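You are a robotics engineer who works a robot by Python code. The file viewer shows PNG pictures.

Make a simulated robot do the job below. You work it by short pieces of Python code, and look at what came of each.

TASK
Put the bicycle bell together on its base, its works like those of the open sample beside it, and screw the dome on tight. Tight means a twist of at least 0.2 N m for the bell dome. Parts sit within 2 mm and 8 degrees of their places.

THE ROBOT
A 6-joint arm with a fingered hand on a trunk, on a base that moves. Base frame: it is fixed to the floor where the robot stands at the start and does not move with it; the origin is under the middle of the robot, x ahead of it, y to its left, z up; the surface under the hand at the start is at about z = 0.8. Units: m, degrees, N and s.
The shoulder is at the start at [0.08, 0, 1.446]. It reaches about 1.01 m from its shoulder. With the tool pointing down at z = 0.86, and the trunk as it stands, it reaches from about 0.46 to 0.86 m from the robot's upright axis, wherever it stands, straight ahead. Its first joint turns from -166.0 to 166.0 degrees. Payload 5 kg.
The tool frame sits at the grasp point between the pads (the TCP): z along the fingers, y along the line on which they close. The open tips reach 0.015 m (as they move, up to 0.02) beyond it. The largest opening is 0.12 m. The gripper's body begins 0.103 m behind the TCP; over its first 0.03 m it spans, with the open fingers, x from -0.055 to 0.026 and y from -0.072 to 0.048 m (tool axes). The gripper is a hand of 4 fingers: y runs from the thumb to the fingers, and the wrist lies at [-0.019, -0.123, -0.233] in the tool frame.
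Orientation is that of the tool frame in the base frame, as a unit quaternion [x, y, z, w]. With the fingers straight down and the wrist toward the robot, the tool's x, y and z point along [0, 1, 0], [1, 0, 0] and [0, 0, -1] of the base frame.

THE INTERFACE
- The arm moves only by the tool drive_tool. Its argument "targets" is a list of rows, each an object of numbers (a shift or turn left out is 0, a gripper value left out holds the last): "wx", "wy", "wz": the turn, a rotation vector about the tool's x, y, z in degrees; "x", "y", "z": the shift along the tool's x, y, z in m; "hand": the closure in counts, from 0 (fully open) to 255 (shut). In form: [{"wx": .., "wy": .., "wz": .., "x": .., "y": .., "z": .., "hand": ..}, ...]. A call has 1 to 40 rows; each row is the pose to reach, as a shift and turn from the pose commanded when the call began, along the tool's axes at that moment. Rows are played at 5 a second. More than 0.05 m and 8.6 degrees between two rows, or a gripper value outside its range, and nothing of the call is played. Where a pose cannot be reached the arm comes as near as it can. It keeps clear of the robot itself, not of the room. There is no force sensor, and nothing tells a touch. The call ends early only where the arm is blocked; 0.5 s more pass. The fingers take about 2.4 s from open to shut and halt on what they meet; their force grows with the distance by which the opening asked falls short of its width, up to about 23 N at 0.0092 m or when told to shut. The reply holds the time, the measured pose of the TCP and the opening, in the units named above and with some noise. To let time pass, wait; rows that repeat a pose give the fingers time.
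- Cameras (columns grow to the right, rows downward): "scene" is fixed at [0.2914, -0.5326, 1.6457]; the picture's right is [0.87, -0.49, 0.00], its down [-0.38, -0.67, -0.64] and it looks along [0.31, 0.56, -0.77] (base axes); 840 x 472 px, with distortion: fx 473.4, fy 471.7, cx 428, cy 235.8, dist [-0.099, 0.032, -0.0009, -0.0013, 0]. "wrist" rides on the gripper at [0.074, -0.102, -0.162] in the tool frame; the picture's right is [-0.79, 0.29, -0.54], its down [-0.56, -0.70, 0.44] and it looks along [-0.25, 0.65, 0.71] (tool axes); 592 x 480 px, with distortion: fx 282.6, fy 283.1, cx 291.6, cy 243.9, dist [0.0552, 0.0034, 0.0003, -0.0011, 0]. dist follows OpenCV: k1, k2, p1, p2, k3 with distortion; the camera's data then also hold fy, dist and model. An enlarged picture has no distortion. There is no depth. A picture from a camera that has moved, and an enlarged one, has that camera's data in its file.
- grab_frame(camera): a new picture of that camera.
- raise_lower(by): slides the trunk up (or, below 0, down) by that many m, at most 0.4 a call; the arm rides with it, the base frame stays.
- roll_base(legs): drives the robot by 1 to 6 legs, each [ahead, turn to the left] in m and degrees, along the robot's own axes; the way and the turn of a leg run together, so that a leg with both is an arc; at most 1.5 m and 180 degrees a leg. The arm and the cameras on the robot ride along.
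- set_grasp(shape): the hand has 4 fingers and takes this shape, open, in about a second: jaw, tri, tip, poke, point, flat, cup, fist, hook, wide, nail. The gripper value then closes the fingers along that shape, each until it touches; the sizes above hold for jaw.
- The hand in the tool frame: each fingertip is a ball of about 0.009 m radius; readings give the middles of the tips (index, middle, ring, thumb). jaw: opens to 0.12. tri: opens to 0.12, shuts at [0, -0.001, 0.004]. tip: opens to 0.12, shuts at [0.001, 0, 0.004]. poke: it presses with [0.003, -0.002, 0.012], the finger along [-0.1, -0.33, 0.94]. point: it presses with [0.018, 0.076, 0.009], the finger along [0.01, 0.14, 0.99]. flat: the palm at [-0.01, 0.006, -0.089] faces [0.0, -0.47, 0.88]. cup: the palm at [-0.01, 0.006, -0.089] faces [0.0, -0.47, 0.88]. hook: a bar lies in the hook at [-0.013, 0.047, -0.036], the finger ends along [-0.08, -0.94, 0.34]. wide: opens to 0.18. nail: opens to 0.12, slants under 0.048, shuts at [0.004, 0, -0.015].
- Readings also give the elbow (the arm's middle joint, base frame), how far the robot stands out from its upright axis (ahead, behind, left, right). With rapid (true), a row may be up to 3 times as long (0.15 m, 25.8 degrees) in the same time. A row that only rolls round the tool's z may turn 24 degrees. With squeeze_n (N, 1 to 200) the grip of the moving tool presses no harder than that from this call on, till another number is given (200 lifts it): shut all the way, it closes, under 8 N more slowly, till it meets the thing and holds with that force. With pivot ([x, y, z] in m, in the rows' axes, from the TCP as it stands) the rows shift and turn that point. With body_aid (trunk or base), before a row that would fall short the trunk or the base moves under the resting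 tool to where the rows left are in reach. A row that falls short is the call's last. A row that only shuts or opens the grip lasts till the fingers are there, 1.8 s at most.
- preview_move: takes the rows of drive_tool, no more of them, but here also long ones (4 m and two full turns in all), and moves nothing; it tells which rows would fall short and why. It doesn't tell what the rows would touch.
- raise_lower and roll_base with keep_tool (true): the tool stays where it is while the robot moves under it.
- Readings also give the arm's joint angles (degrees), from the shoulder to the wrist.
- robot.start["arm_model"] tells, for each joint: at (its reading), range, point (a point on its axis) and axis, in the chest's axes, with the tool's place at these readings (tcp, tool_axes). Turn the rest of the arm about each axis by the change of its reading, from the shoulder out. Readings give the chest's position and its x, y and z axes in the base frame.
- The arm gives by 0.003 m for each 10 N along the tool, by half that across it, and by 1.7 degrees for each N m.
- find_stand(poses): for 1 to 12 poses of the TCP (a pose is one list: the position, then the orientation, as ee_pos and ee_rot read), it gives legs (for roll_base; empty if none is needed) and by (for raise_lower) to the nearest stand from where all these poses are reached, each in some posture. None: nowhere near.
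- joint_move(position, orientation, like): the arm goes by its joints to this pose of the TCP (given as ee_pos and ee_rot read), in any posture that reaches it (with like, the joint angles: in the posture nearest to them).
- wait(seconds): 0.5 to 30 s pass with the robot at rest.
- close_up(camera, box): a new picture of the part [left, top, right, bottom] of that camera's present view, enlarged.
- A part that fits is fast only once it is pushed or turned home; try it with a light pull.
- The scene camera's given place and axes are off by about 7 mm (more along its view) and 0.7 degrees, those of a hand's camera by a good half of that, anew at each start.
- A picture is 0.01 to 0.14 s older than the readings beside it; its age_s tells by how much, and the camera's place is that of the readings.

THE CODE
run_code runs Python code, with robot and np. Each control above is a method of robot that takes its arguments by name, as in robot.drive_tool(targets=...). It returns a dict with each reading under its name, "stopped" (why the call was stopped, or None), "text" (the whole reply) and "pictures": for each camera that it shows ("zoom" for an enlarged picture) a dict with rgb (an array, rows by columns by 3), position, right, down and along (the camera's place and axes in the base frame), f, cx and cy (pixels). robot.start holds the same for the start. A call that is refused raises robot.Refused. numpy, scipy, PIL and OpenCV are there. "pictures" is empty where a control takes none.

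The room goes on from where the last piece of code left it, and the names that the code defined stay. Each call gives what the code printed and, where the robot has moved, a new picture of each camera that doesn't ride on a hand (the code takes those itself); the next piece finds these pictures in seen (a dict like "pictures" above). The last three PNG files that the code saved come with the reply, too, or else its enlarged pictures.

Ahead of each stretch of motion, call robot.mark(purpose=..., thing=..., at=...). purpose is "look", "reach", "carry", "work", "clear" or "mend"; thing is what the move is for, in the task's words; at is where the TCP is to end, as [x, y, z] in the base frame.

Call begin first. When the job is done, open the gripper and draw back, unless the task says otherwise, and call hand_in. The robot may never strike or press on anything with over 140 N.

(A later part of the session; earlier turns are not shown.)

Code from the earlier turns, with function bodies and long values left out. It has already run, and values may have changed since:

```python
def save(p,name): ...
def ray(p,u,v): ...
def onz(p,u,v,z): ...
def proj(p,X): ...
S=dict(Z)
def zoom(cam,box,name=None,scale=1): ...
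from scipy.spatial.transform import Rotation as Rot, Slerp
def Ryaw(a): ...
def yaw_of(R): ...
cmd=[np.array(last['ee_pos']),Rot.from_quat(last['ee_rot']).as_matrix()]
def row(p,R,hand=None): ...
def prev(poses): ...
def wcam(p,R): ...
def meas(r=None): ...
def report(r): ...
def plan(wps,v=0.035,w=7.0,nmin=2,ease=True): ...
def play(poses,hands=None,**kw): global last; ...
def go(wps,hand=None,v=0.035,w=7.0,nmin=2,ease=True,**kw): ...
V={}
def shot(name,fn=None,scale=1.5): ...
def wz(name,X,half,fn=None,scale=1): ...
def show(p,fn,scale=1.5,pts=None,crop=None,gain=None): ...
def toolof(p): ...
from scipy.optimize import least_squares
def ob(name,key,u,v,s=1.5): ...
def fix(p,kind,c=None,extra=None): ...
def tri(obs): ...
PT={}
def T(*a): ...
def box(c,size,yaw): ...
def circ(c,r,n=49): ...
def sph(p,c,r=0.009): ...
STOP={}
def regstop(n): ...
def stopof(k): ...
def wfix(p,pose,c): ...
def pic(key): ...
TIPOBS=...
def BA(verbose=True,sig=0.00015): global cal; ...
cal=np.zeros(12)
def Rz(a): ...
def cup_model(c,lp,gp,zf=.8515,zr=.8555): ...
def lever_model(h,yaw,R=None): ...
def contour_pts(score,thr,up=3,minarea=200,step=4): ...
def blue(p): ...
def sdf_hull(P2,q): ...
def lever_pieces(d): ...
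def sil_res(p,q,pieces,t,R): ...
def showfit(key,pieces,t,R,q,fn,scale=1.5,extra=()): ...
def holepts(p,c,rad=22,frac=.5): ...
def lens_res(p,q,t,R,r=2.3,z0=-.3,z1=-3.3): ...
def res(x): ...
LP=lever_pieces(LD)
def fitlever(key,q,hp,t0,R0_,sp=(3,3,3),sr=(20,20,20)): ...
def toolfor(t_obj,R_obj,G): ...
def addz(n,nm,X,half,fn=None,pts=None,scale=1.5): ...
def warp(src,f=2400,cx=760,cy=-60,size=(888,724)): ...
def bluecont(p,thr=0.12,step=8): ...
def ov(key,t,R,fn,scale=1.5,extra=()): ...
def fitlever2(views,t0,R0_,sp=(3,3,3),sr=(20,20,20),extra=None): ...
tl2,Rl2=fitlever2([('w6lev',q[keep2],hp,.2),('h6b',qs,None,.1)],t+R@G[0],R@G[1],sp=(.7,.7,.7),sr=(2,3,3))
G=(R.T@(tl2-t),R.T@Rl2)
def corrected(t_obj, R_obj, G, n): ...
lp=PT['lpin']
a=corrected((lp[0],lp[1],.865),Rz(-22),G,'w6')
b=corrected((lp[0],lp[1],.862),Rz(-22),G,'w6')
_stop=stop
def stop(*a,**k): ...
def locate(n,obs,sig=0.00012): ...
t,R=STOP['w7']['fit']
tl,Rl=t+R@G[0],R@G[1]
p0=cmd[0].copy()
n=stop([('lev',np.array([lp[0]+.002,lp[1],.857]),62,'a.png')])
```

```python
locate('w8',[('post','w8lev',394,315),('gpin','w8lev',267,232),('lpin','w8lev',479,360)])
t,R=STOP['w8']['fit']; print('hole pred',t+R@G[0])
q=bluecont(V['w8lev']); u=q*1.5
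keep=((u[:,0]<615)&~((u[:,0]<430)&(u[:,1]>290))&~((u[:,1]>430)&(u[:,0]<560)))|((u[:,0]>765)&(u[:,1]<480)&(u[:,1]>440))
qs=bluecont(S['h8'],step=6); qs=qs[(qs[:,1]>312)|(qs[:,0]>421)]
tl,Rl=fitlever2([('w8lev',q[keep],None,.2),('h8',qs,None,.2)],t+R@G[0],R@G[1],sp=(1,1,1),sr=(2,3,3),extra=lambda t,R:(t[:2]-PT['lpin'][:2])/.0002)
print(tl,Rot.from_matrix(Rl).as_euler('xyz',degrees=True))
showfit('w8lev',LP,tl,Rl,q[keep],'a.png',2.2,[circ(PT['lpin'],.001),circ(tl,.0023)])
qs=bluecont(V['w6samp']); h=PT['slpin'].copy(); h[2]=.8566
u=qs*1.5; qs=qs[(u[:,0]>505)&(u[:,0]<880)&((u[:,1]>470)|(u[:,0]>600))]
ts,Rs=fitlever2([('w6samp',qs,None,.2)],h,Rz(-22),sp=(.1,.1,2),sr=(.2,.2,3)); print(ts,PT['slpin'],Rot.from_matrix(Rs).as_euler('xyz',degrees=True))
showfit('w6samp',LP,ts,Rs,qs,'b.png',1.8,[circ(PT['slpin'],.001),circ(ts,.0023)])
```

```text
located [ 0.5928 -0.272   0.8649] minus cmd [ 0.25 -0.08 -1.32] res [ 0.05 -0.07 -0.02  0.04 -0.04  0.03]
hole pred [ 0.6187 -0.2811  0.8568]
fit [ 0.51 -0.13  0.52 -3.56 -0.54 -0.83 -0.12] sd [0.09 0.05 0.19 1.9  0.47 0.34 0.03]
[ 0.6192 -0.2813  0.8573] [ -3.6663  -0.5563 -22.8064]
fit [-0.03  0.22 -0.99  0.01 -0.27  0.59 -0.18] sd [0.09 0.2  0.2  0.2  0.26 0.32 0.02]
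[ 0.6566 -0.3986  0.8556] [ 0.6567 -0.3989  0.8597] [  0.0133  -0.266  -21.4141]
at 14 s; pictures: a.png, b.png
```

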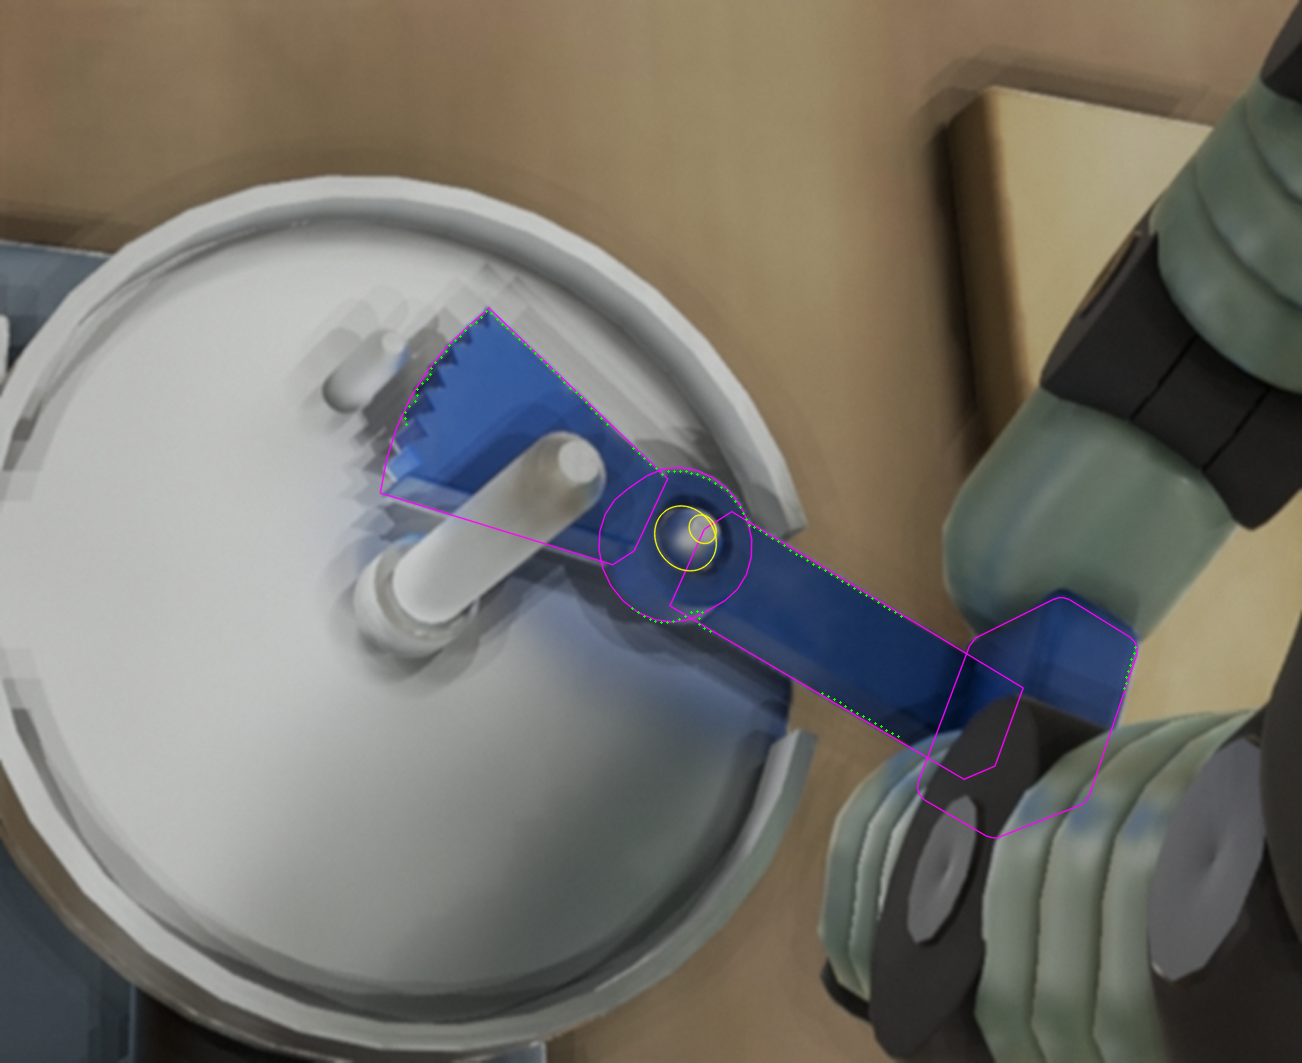

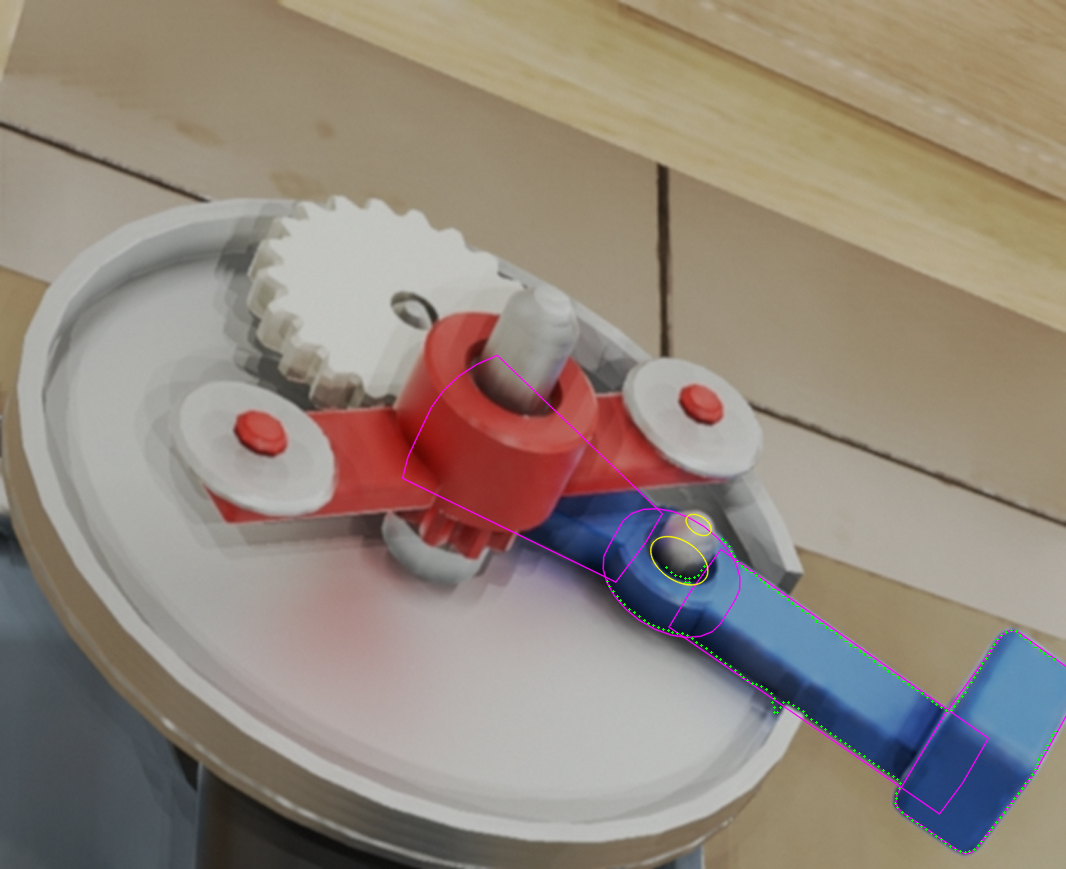

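```python
p0=cmd[0].copy(); p1=p0+[.0002,0,-.002]
r=play([(p1,cmd[1]),(p1,cmd[1])],hands=[255,255])
n=stop([('lev',np.array([lp[0]+.002,lp[1],.857]),62,'a.png')])
robot.mark(purpose='clear',thing='lever',at=[float(a) for a in p1+[0,0,.03]])
r=play([(p1,cmd[1])],hands=[185])
n=stop([('lev',np.array([lp[0]+.002,lp[1],.857]),62,'b.png')])
S['h10']=zoom('scene',[506,338,534,360],'c.png')
```

```text
t 14.5 stopped None pos [ 0.5929 -0.2711  0.8625] yaw -115.1 err mm [ 0.1  0.8 -1.7] rot err [ 0.03  0.16 -0.04] open 0.0094
w9 [ 0.5933 -0.2716  0.8633] yaw -115.10 minus cmd [ 0.5  0.3 -0.8] [ 0.05  0.16 -0.07] tips [[0.0017, 0.012, 0.0049], [0.0005, -0.0157, 0.0024]]
t 16.2 stopped None pos [ 0.5929 -0.2712  0.8625] yaw -115.1 err mm [ 0.1  0.7 -1.7] rot err [ 0.03  0.16 -0.04] open 0.0331
w10 [ 0.5933 -0.2717  0.8633] yaw -115.11 minus cmd [ 0.5  0.2 -0.8] [ 0.05  0.16 -0.07] tips [[0.0009, 0.0262, 0.0049], [0.0008, -0.027, 0.0032]]
at 16 s; pictures: scene, a.png, b.png, c.png
```

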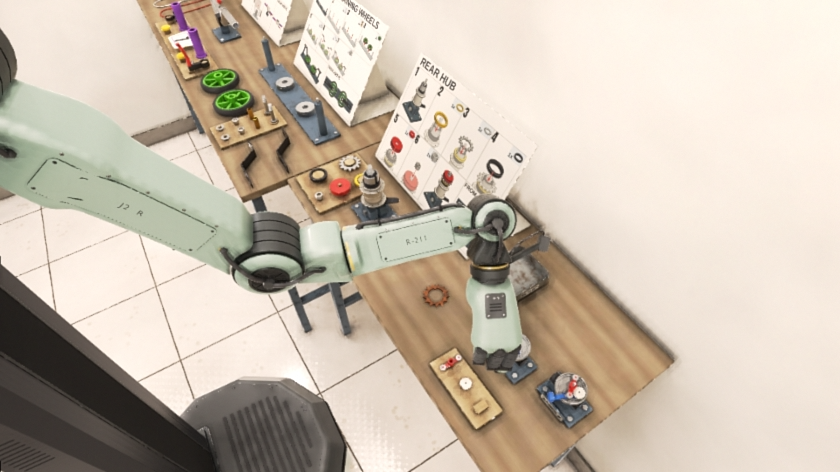

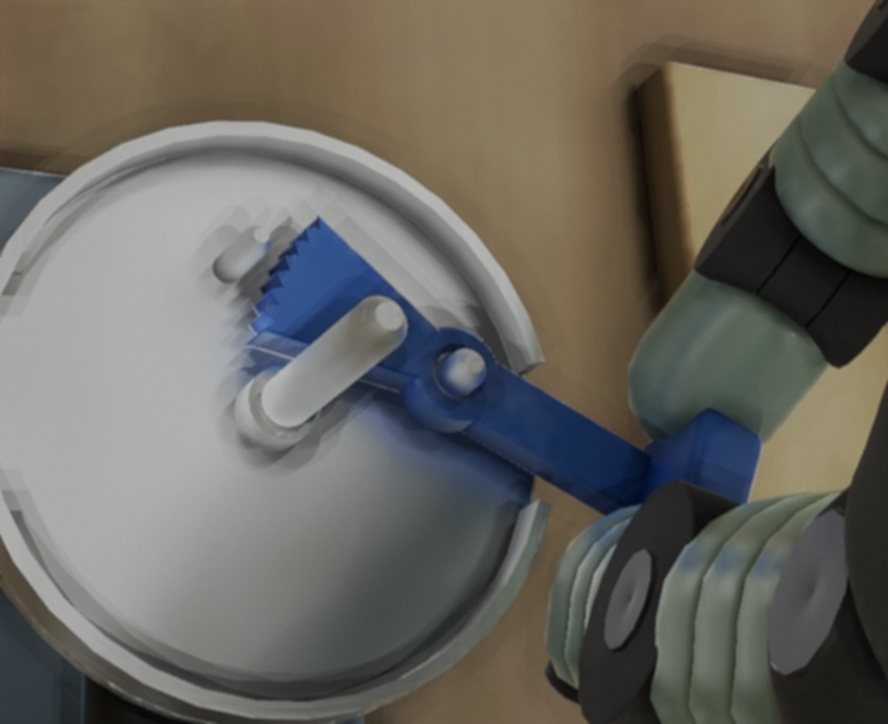

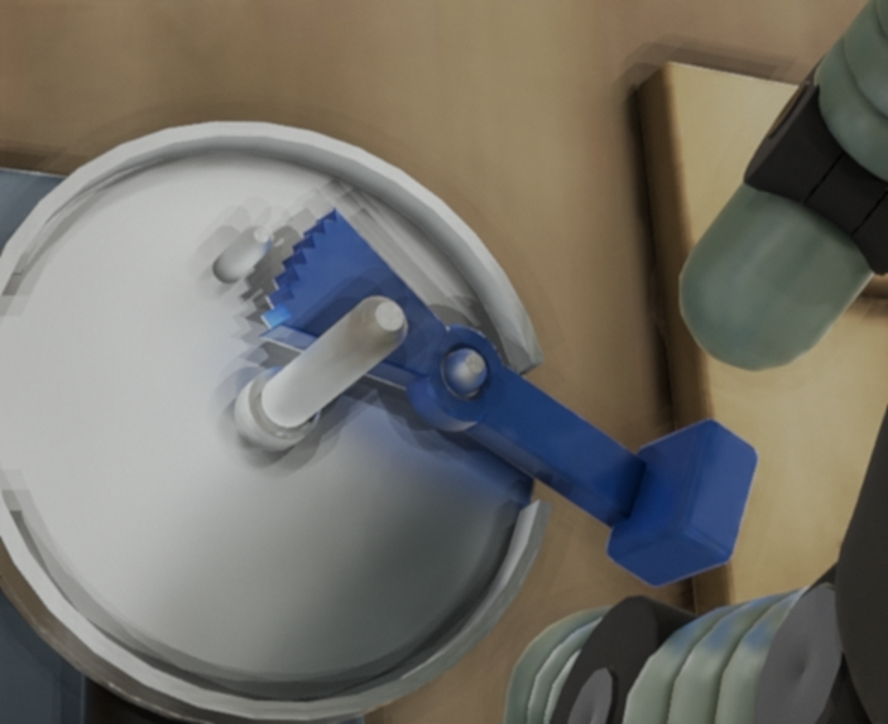

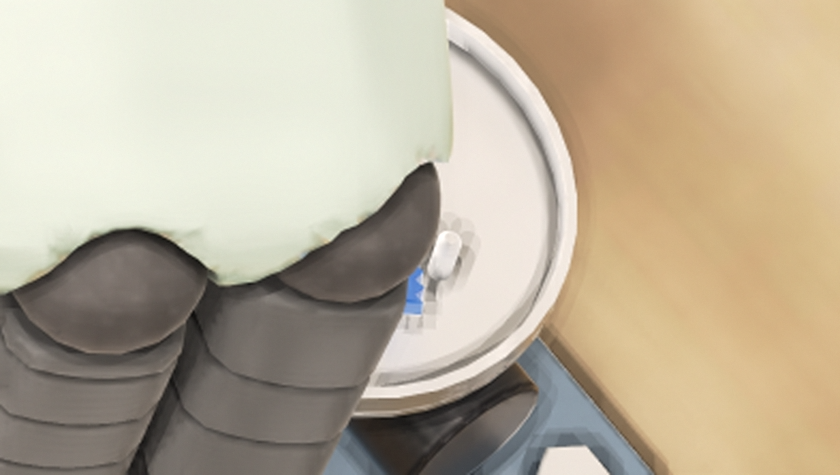

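```python
locate('w10',[('post','w10lev',390,316),('gpin','w10lev',261,235),('lpin','w10lev',474,362)])
q=bluecont(V['w10lev']); u=q*1.5
keep=~((u[:,0]<430)&(u[:,1]>290))&~((u[:,1]>430)&(u[:,0]<545))
h=PT['lpin'].copy(); h[2]=.8562
tl,Rl=fitlever2([('w10lev',q[keep],None,.2)],h,Rz(-22),sp=(1,1,1),sr=(2,5,3),extra=lambda t,R:(t[:2]-PT['lpin'][:2])/.0002)
print(tl,Rot.from_matrix(Rl).as_euler('xyz',degrees=True))
showfit('w10lev',LP,tl,Rl,q[keep],'a.png',2,[circ(PT['lpin'],.001)])
# gear geometry
g=PT['gearhole']; print(g)
M=[circ(g,.011),circ(g,.0018),circ(g-[0,0,.0035],.011)]
show(pic('w4gear'),'b.png',pts=M); show(pic('gear'),'c.png',1.5,pts=M)
```

```text
located [ 0.5931 -0.2719  0.8635] minus cmd [ 0.38  0.01 -0.66] res [ 0.05 -0.01  0.02 -0.07 -0.06  0.07]
fit [-0.04  0.25  0.9   0.71 -7.13 -0.46 -0.02] sd [0.15 0.14 0.32 0.62 0.39 0.25 0.03]
[ 0.619  -0.2809  0.8571] [  0.7432  -7.1275 -22.5088]
[ 0.5272 -0.2829  0.8254]
at 16 s; pictures: a.png, b.png, c.png
```

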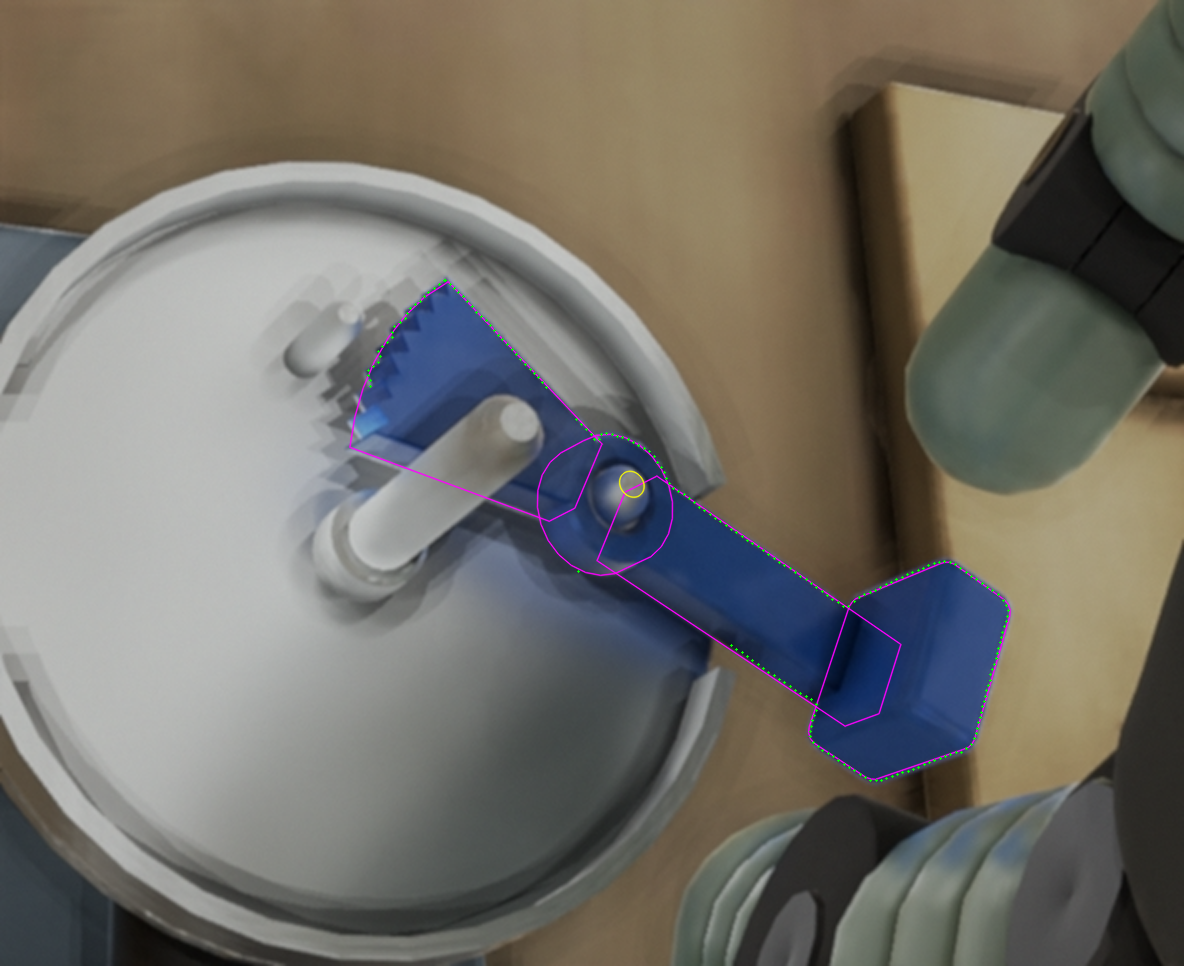

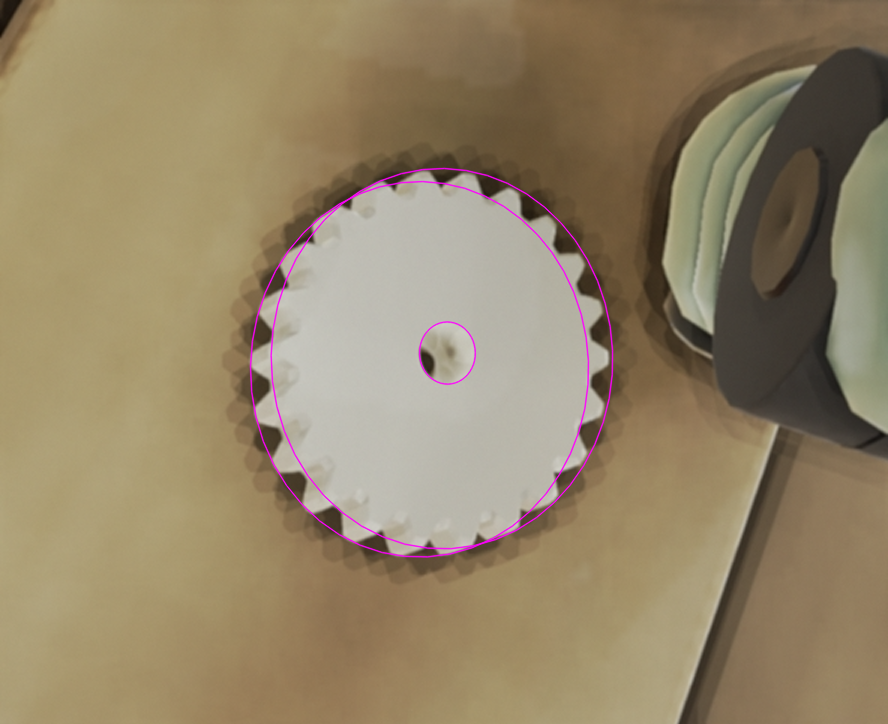

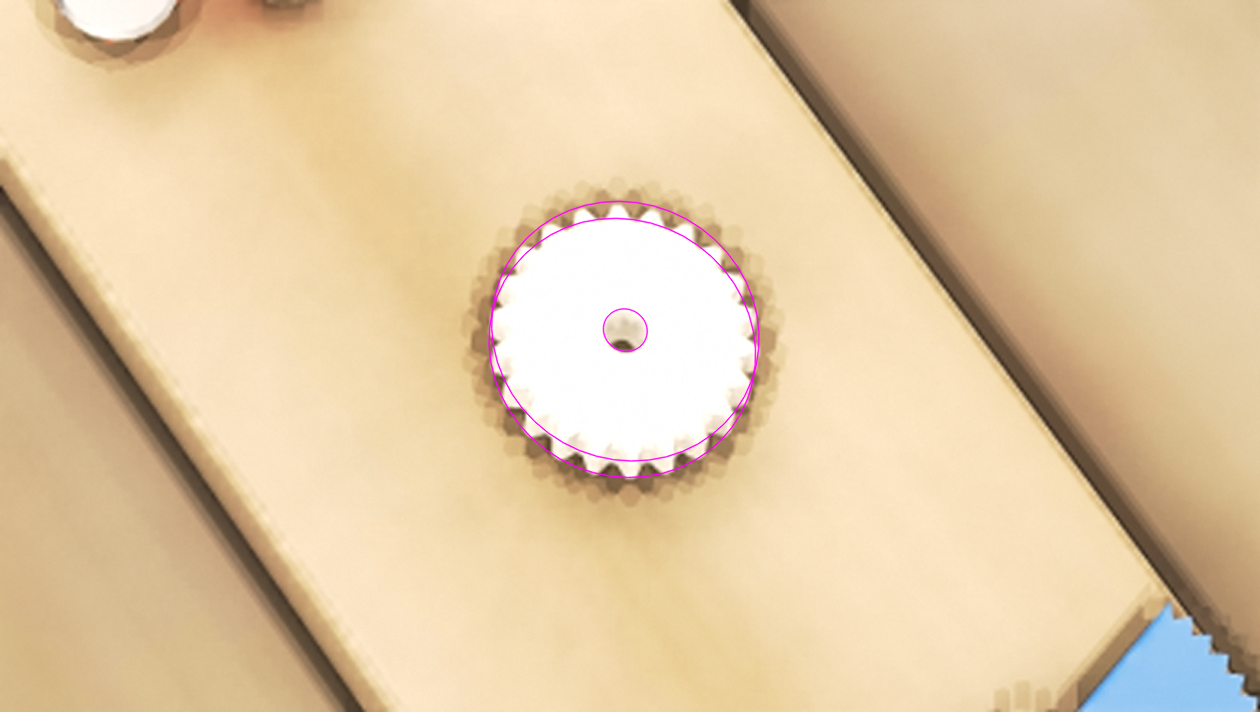

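```python
g=PT['gearhole']
tp=onz(pic('w4gear'),609/1.5,357/1.5,g[2])-g; ph=np.degrees(np.arctan2(tp[1],tp[0])); print('tooth at',ph%15)
gy=(ph+7.5)%15; gy=gy if gy>5 else gy+15; print('gap yaw',gy)
def Rtilt(yaw,ax=-3.): return Ryaw(yaw)@Rot.from_euler('x',ax,degrees=True).as_matrix()
Rg=Rtilt(gy); mid=np.array([.0008,-.0008,.0042])
pg=g+[0,0,.0006]-Rg@mid+[0,0,.001]
print(pg)
wps=[(cmd[0]+[-.002,0,.028],cmd[1]),((.56,-.278,.90),Ryaw(-70)),(pg+[0,0,.035],Rtilt(gy-4)),(pg,Rg)]
prev(wps)
robot.mark(purpose='reach',thing='gear',at=[float(a) for a in pg])
r=go(wps,hand=172,v=0.02,w=8.2)
n=stop([('gear',g,55,None),('base',PT['post']-[0,0,.02],50,'b.png'),('red',PT['redhole'],50,'c.png')])
t,R=STOP[n]['fit']; tips=[t+R@q for q in STOP[n]['tips'][[0,3]]]
p=pic(n+'gear'); show(p,'a.png',pts=[circ(g,.0108),circ(g,.0018)]+[sph(p,c) for c in tips])
```

```text
tooth at 12.705782963433961
gap yaw 5.205782963433961
[ 0.5278 -0.2836  0.8313]
every row is in reach
fingertips at the last pose, as now bent (base frame): [[0.554, -0.28, 0.827], [0.522, -0.295, 0.887], [0.519, -0.317, 0.896], [0.501, -0.286, 0.826]]
t 20.8 stopped None pos [ 0.5271 -0.2836  0.8302] yaw 4.9 err mm [-0.7  0.  -1.1] rot err [ 0.13 -0.32 -0.34] open 0.0371
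w11 [ 0.5275 -0.2839  0.8304] yaw 4.97 minus cmd [-0.3 -0.3 -0.9] [ 0.1  -0.28 -0.23] tips [[0.0006, 0.0276, 0.0054], [-0.0002, -0.0294, 0.0033]]
at 21 s; pictures: scene, b.png, c.png, a.png
```

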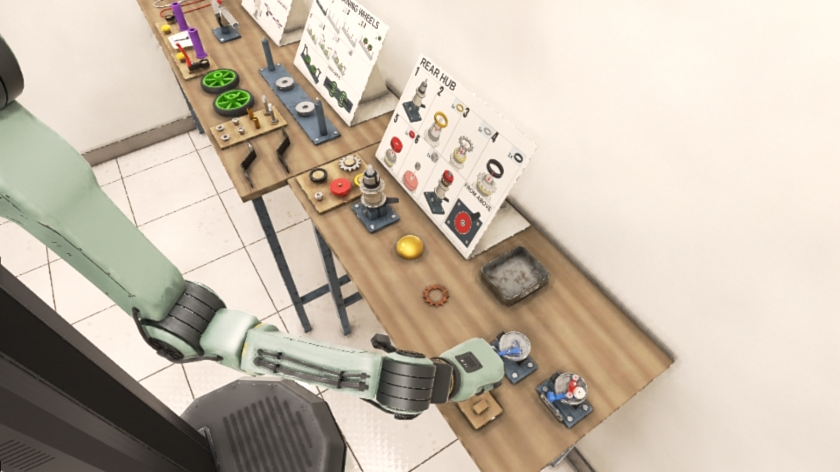

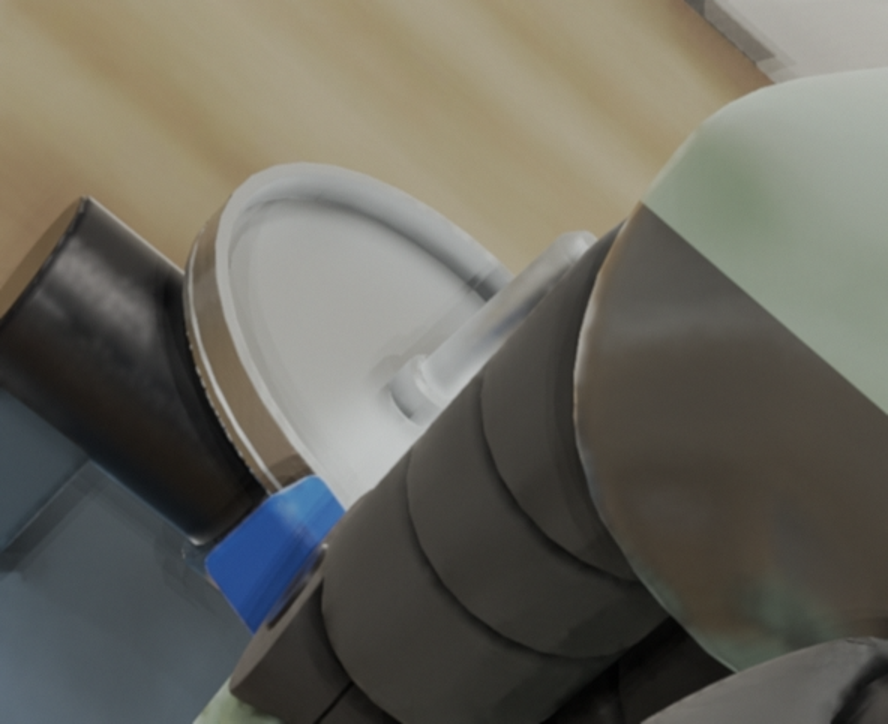

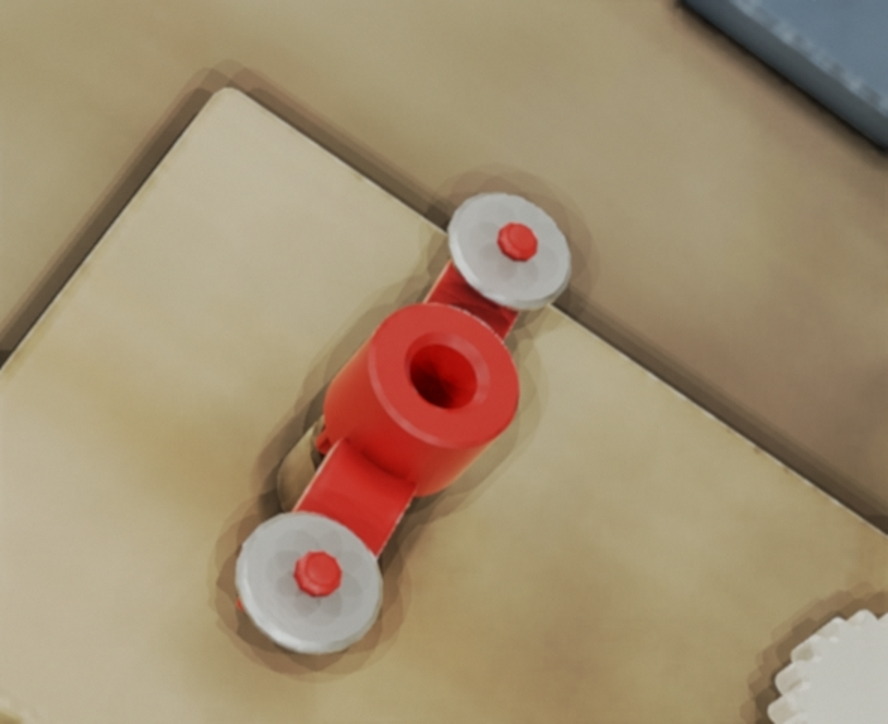

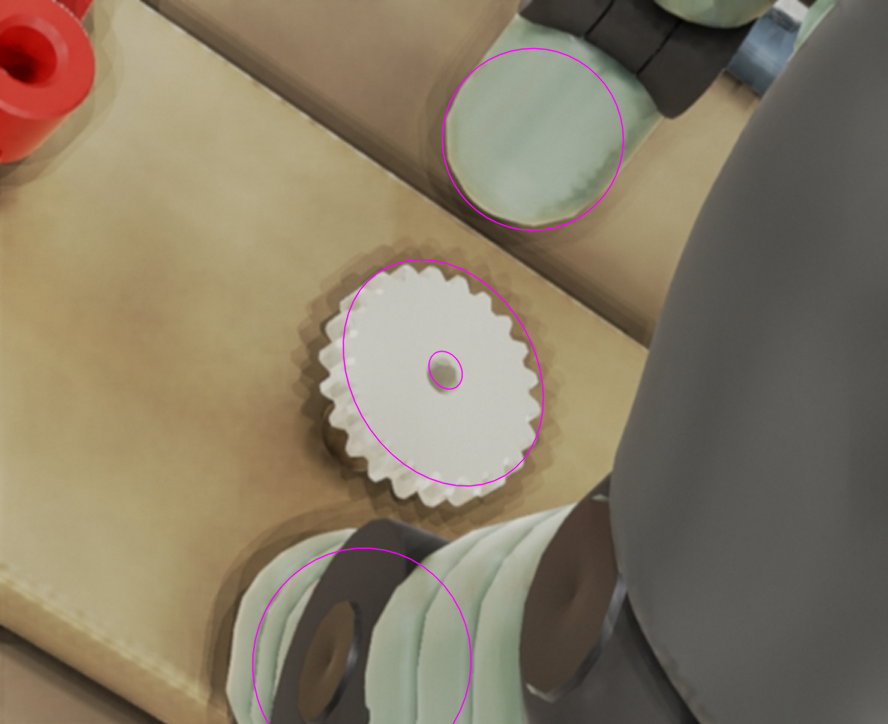

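```python
for a in [('gearhole','w11gear',443,375),('riv1','w11red',519,240),('riv2','w11red',319,572),('redhole','w11red',446,372),
  ('post','w8lev',394,315),('gpin','w8lev',267,232),('lpin','w8lev',479,360)]: ob(*a)
TIPOBS.append(('w11','w11gear',0,535,137,.7))
for k in ['w7','w9','w10']: STOP[k+'_']=STOP.pop(k)
OLD={k[:-1]:STOP.pop(k) for k in list(STOP) if k.endswith('_')}
BA();
t,R=STOP['w11']['fit']; g=PT['gearhole']; print('gear top in tool',R.T@(g-t))
```

```text
cal mm/deg [ 4.6 -2.6 -8.8] [ 0.1   0.67 -0.05] [ 2.4  3.  -4.6] [ 0.14 -0.13  0.09] cost 74.5494029000788
boltFR [ 0.6579 -0.3088  0.8087] [0.4 0.4 0.7] [0.07, 0.07]
boltNL [ 0.6155 -0.2435  0.8086] [0.4 0.4 0.7] [0.07, 0.09, 0.06]
gearhole [ 0.5269 -0.283   0.8252] [0.3 0.3 0.6] [0.05, 0.12, 0.12, 0.2, 0.05, 0.08, 0.08]
gpin [ 0.6415 -0.2903  0.8603] [0.4 0.4 0.6] [0.06, 0.09, 0.02, 0.02, 0.07, 0.03]
levhole [ 0.5359 -0.3306  0.8195] [0.3 0.3 0.6] [0.16, 0.13, 0.23, 0.18]
lpin [ 0.6189 -0.2812  0.8594] [0.3 0.3 0.6] [0.07, 0.27, 0.17, 0.05, 0.07, 0.04]
post [ 0.6365 -0.276   0.8785] [0.4 0.4 0.6] [0.08, 0.31, 0.05, 0.06, 0.12, 0.05, 0.07]
redhole [ 0.5238 -0.2351  0.831 ] [0.3 0.3 0.6] [0.05, 0.06, 0.08, 0.03, 0.15, 0.08]
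riv1 [ 0.5418 -0.234   0.8272] [0.3 0.3 0.6] [0.02, 0.05, 0.09, 0.01, 0.07, 0.03]
riv2 [ 0.5059 -0.2363  0.8271] [0.4 0.3 0.6] [0.02, 0.02, 0.06, 0.05, 0.07, 0.03]
slpin [ 0.6565 -0.399   0.8593] [0.5 0.5 0.7] [0.23, 0.31, 0.07, 0.25, 0.12]
spost [ 0.6743 -0.3938  0.8786] [0.5 0.5 0.7] [0.32, 0.56, 0.17, 0.33, 0.21]
sriv1 [ 0.6893 -0.3841  0.8667] [0.5 0.5 0.7] [0.24, 0.34, 0.07, 0.26, 0.1]
sriv2 [ 0.6592 -0.404   0.8667] [0.5 0.5 0.7] [0.23, 0.37, 0.12, 0.29, 0.07]
tips [ 1.4 -0.7 -0.7  1.4 -0.6 -0.6 -0.5 -0.5  0.3 -0.5  0.5  0.5 -0.4  0.1]
w1 [ 0.581  -0.1008  0.9796] fit-cam [ 0.1  1.1 -0.8] [ 0.09 -0.09 -0.03] fit-read [ 0.6 -0.6 -0.2] [0.05 0.04 0.1 ]
w2 [ 0.5298 -0.2503  0.9311] fit-cam [-0.7 -0.5  0.6] [-0.07 -0.05 -0.07] fit-read [-1.5 -0.8 -0.4] [-0.16 -0.   -0.02]
w3 [ 0.5134 -0.332   0.867 ] fit-cam [ 1.6 -0.   0.2] [-0.04 -0.11 -0.05] fit-read [0.1 0.  0.1] [0.   0.05 0.01]
w4 [ 0.5079 -0.3309  0.8265] fit-cam [ 1.3  1.  -0.1] [ 0.02 -0.01 -0.02] fit-read [-1.2 -0.2  0.3] [0.03 0.03 0.05]
w5 [ 0.5089 -0.3316  0.8273] fit-cam [-0.1  0.8  0.2] [ 0.03 -0.02 -0.02] fit-read [-0.8 -0.2  0.9] [0.01 0.01 0.05]
w6 [ 0.594 -0.272  0.876] fit-cam [-0.3 -0.1 -0.6] [ 0.02  0.04 -0.06] fit-read [ 0.2 -0.5 -0.2] [0.11 0.05 0.06]
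w8 [ 0.5928 -0.272   0.8649] fit-cam [ 0.  -0.2 -0.1] [ 0.02  0.04 -0.02] fit-read [ 0.2  0.2 -0. ] [-0.   -0.04  0.02]
w11 [ 0.5277 -0.284   0.8303] fit-cam [-0.3  0.3 -0.3] [ 0.02 -0.05 -0.1 ] fit-read [ 0.6 -0.4  0.1] [-0.03  0.04  0.12]
gear top in tool [ 0.001  -0.001   0.0051]
at 21 s; pictures: none, as the robot has not moved
```

```python
r=play([(cmd[0].copy(),cmd[1])],hands=[255],squeeze_n=7)
n=stop([('gear',g,55,None),('red',PT['redhole'],50,None)])
t,R=STOP[n]['fit']; tips=[t+R@q for q in STOP[n]['tips'][[0,3]]]
p=pic(n+'gear'); show(p,'a.png',2,pts=[circ(g,.0108),circ(g,.0018)]+[sph(p,c) for c in tips]); show(pic(n+'red'),'b.png')
```

```text
t 22.5 stopped None pos [ 0.527  -0.2834  0.8306] yaw 4.9 err mm [-0.8  0.2 -0.7] rot err [ 0.13 -0.32 -0.34] open 0.0163
w12 [ 0.5275 -0.2837  0.8309] yaw 4.94 minus cmd [-0.4 -0.1 -0.4] [ 0.07 -0.28 -0.26] tips [[0.0031, 0.0152, 0.0055], [-0.0001, -0.019, 0.003]]
at 22 s; pictures: scene, a.png, b.png
```

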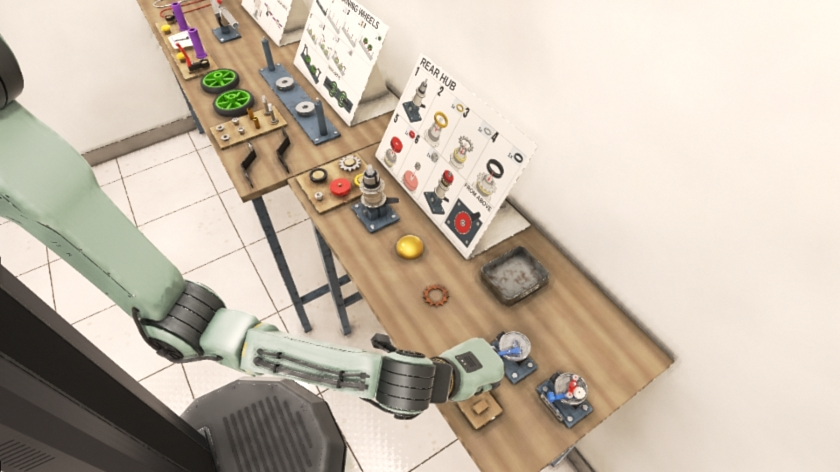

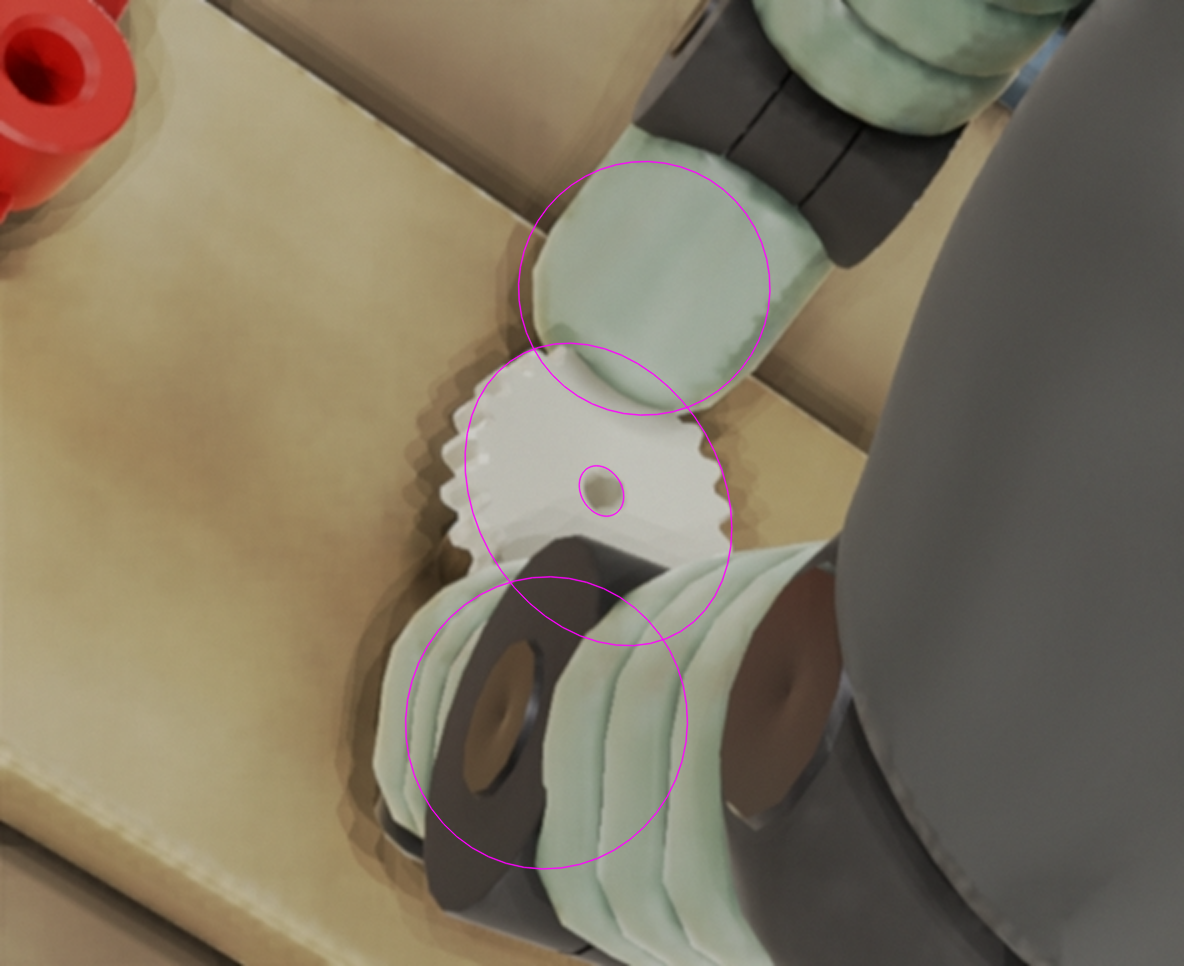

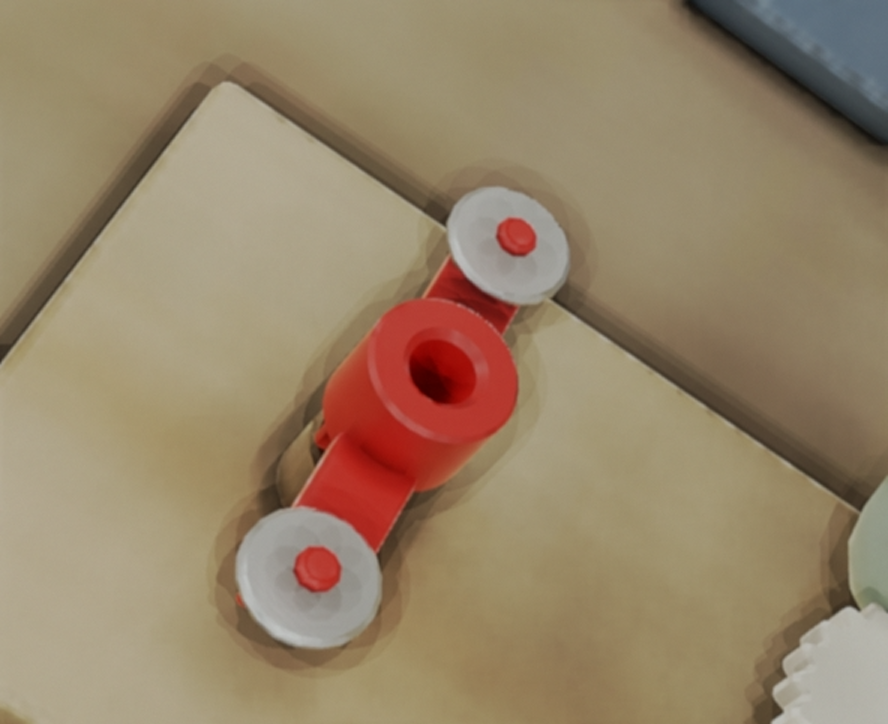

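```python
locate('w12',[('riv1','w12red',518,234),('riv2','w12red',318,567),('redhole','w12red',445,367)])
t,R=STOP['w12']['fit']; gh=onz(pic('w12gear'),603/2,489/2,g[2]); print(gh,g)
GG=(R.T@(gh-t),R.T@Rz(0)); print(GG[0])
gp=PT['gpin']; yawp=np.degrees(np.arctan2(*(gp-PT['post'])[[1,0]]))+90; print(yawp)
Rgo=Rz(yawp-5)
pH,RH=corrected((gp[0],gp[1],.8705),Rgo,GG,'w12')
wps=[(cmd[0]+[0,0,.025],cmd[1]),((.565,-.297,.89),Rtilt(10)),(pH+[-.012,-.009,.018],RH),(pH+[0,-.001,.012],RH),(pH,RH)]
prev(wps)
robot.mark(purpose='carry',thing='gear',at=[float(a) for a in pH-[0,0,.007]])
r=go(wps,v=0.016,w=5)
n=stop([('gear',np.array([gp[0],gp[1],.868])+[-.003,.008,0],60,'a.png')],'b.png')
S['h13']=zoom('scene',[500,330,540,362],'c.png')
print({m:(proj(pic(n+'gear'),PT[m])[0]*1.5).round().tolist() for m in ['post','gpin','lpin']})
```

```text
located [ 0.5277 -0.2838  0.8309] minus cmd [-0.17 -0.21 -0.41] res [ 0.    0.02  0.04 -0.05 -0.03  0.03]
[ 0.5273 -0.2833  0.8252] [ 0.5269 -0.283   0.8252]
[ 0.0006 -0.0006  0.0057]
19.10735656839448
every row is in reach
fingertips at the last pose, as now bent (base frame): [[0.656, -0.283, 0.872], [0.639, -0.303, 0.939], [0.642, -0.326, 0.948], [0.624, -0.296, 0.872]]
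t 25.6 stopped None pos [ 0.6419 -0.2882  0.8771] yaw 19.4 err mm [-0.2  2.4  0.5] rot err [0.07 0.04 0.07] open 0.0
w13 [ 0.6417 -0.2886  0.8763] yaw 19.36 minus cmd [-0.4  2.  -0.4] [ 0.07 -0.05  0.06] tips [[0.0026, 0.0058, 0.0047], [-0.0018, -0.0109, 0.0042]]
{'post': [444.0, 289.0], 'gpin': [472.0, 434.0], 'lpin': [276.0, 511.0]}
at 26 s; pictures: scene, b.png, a.png, c.png
```

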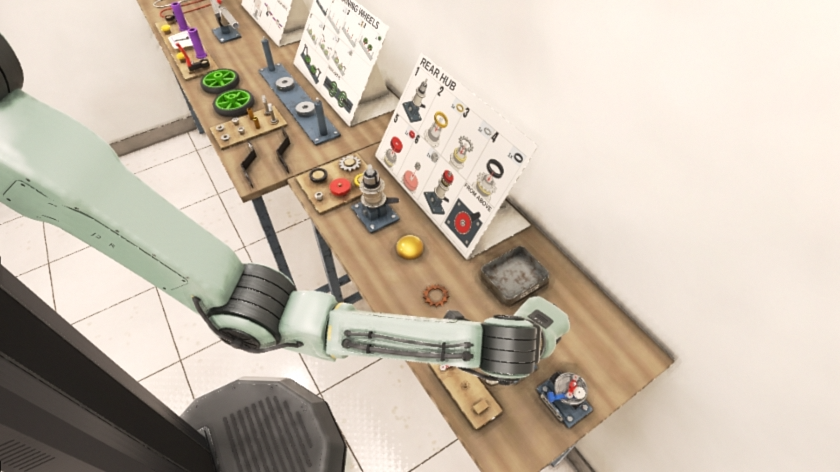

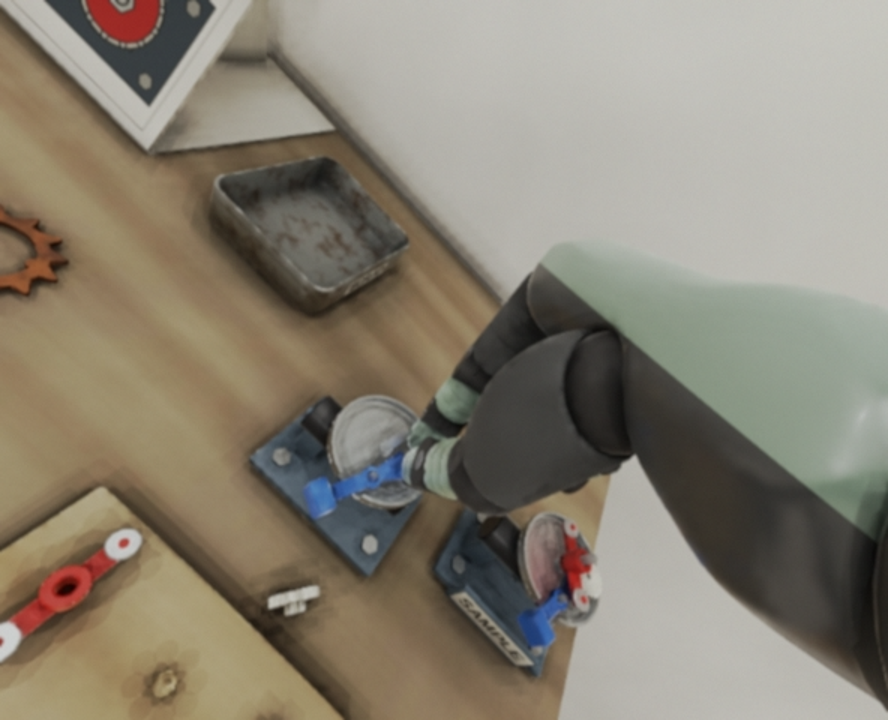

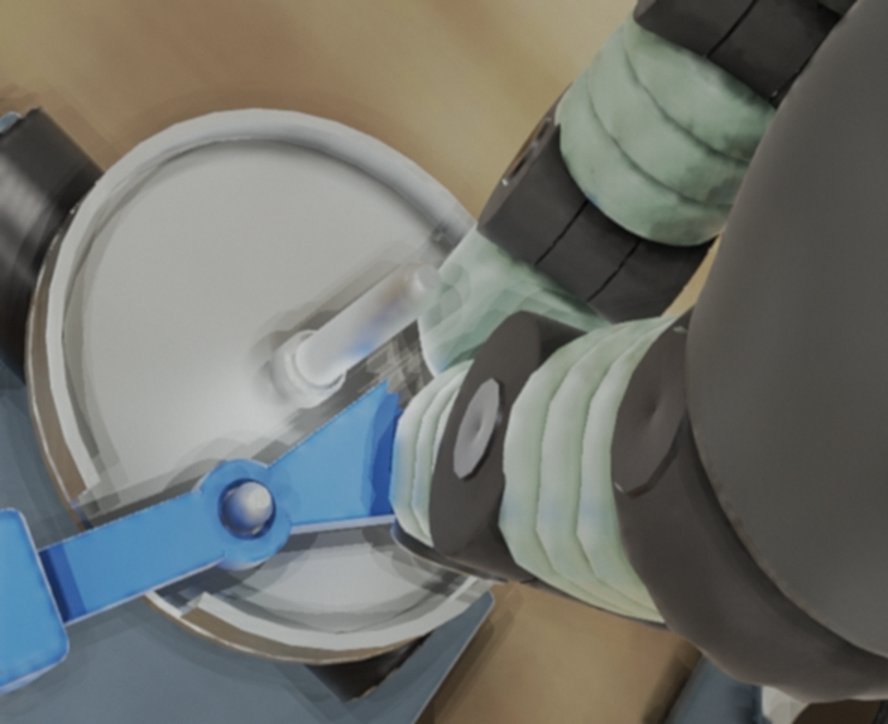

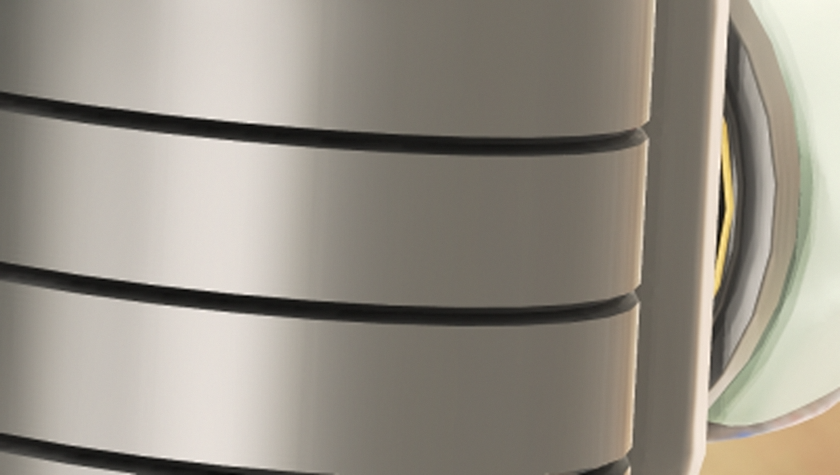

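```python
p=pic('w13'); X=onz(p,294/1.5,600/1.5,.807); print(X)
addz('w13','drop',X,45,'a.png',scale=2); addz('w13','ped',g-[0,0,.01],50,'b.png')
print(proj(fix(seen['scene'],'s'),X))
S['d13']=zoom('scene',[465,350,525,400],'c.png')
```

```text
[ 0.5755 -0.2981  0.807 ]
[[491.3223 381.0588]]
at 26 s; pictures: a.png, b.png, c.png
```

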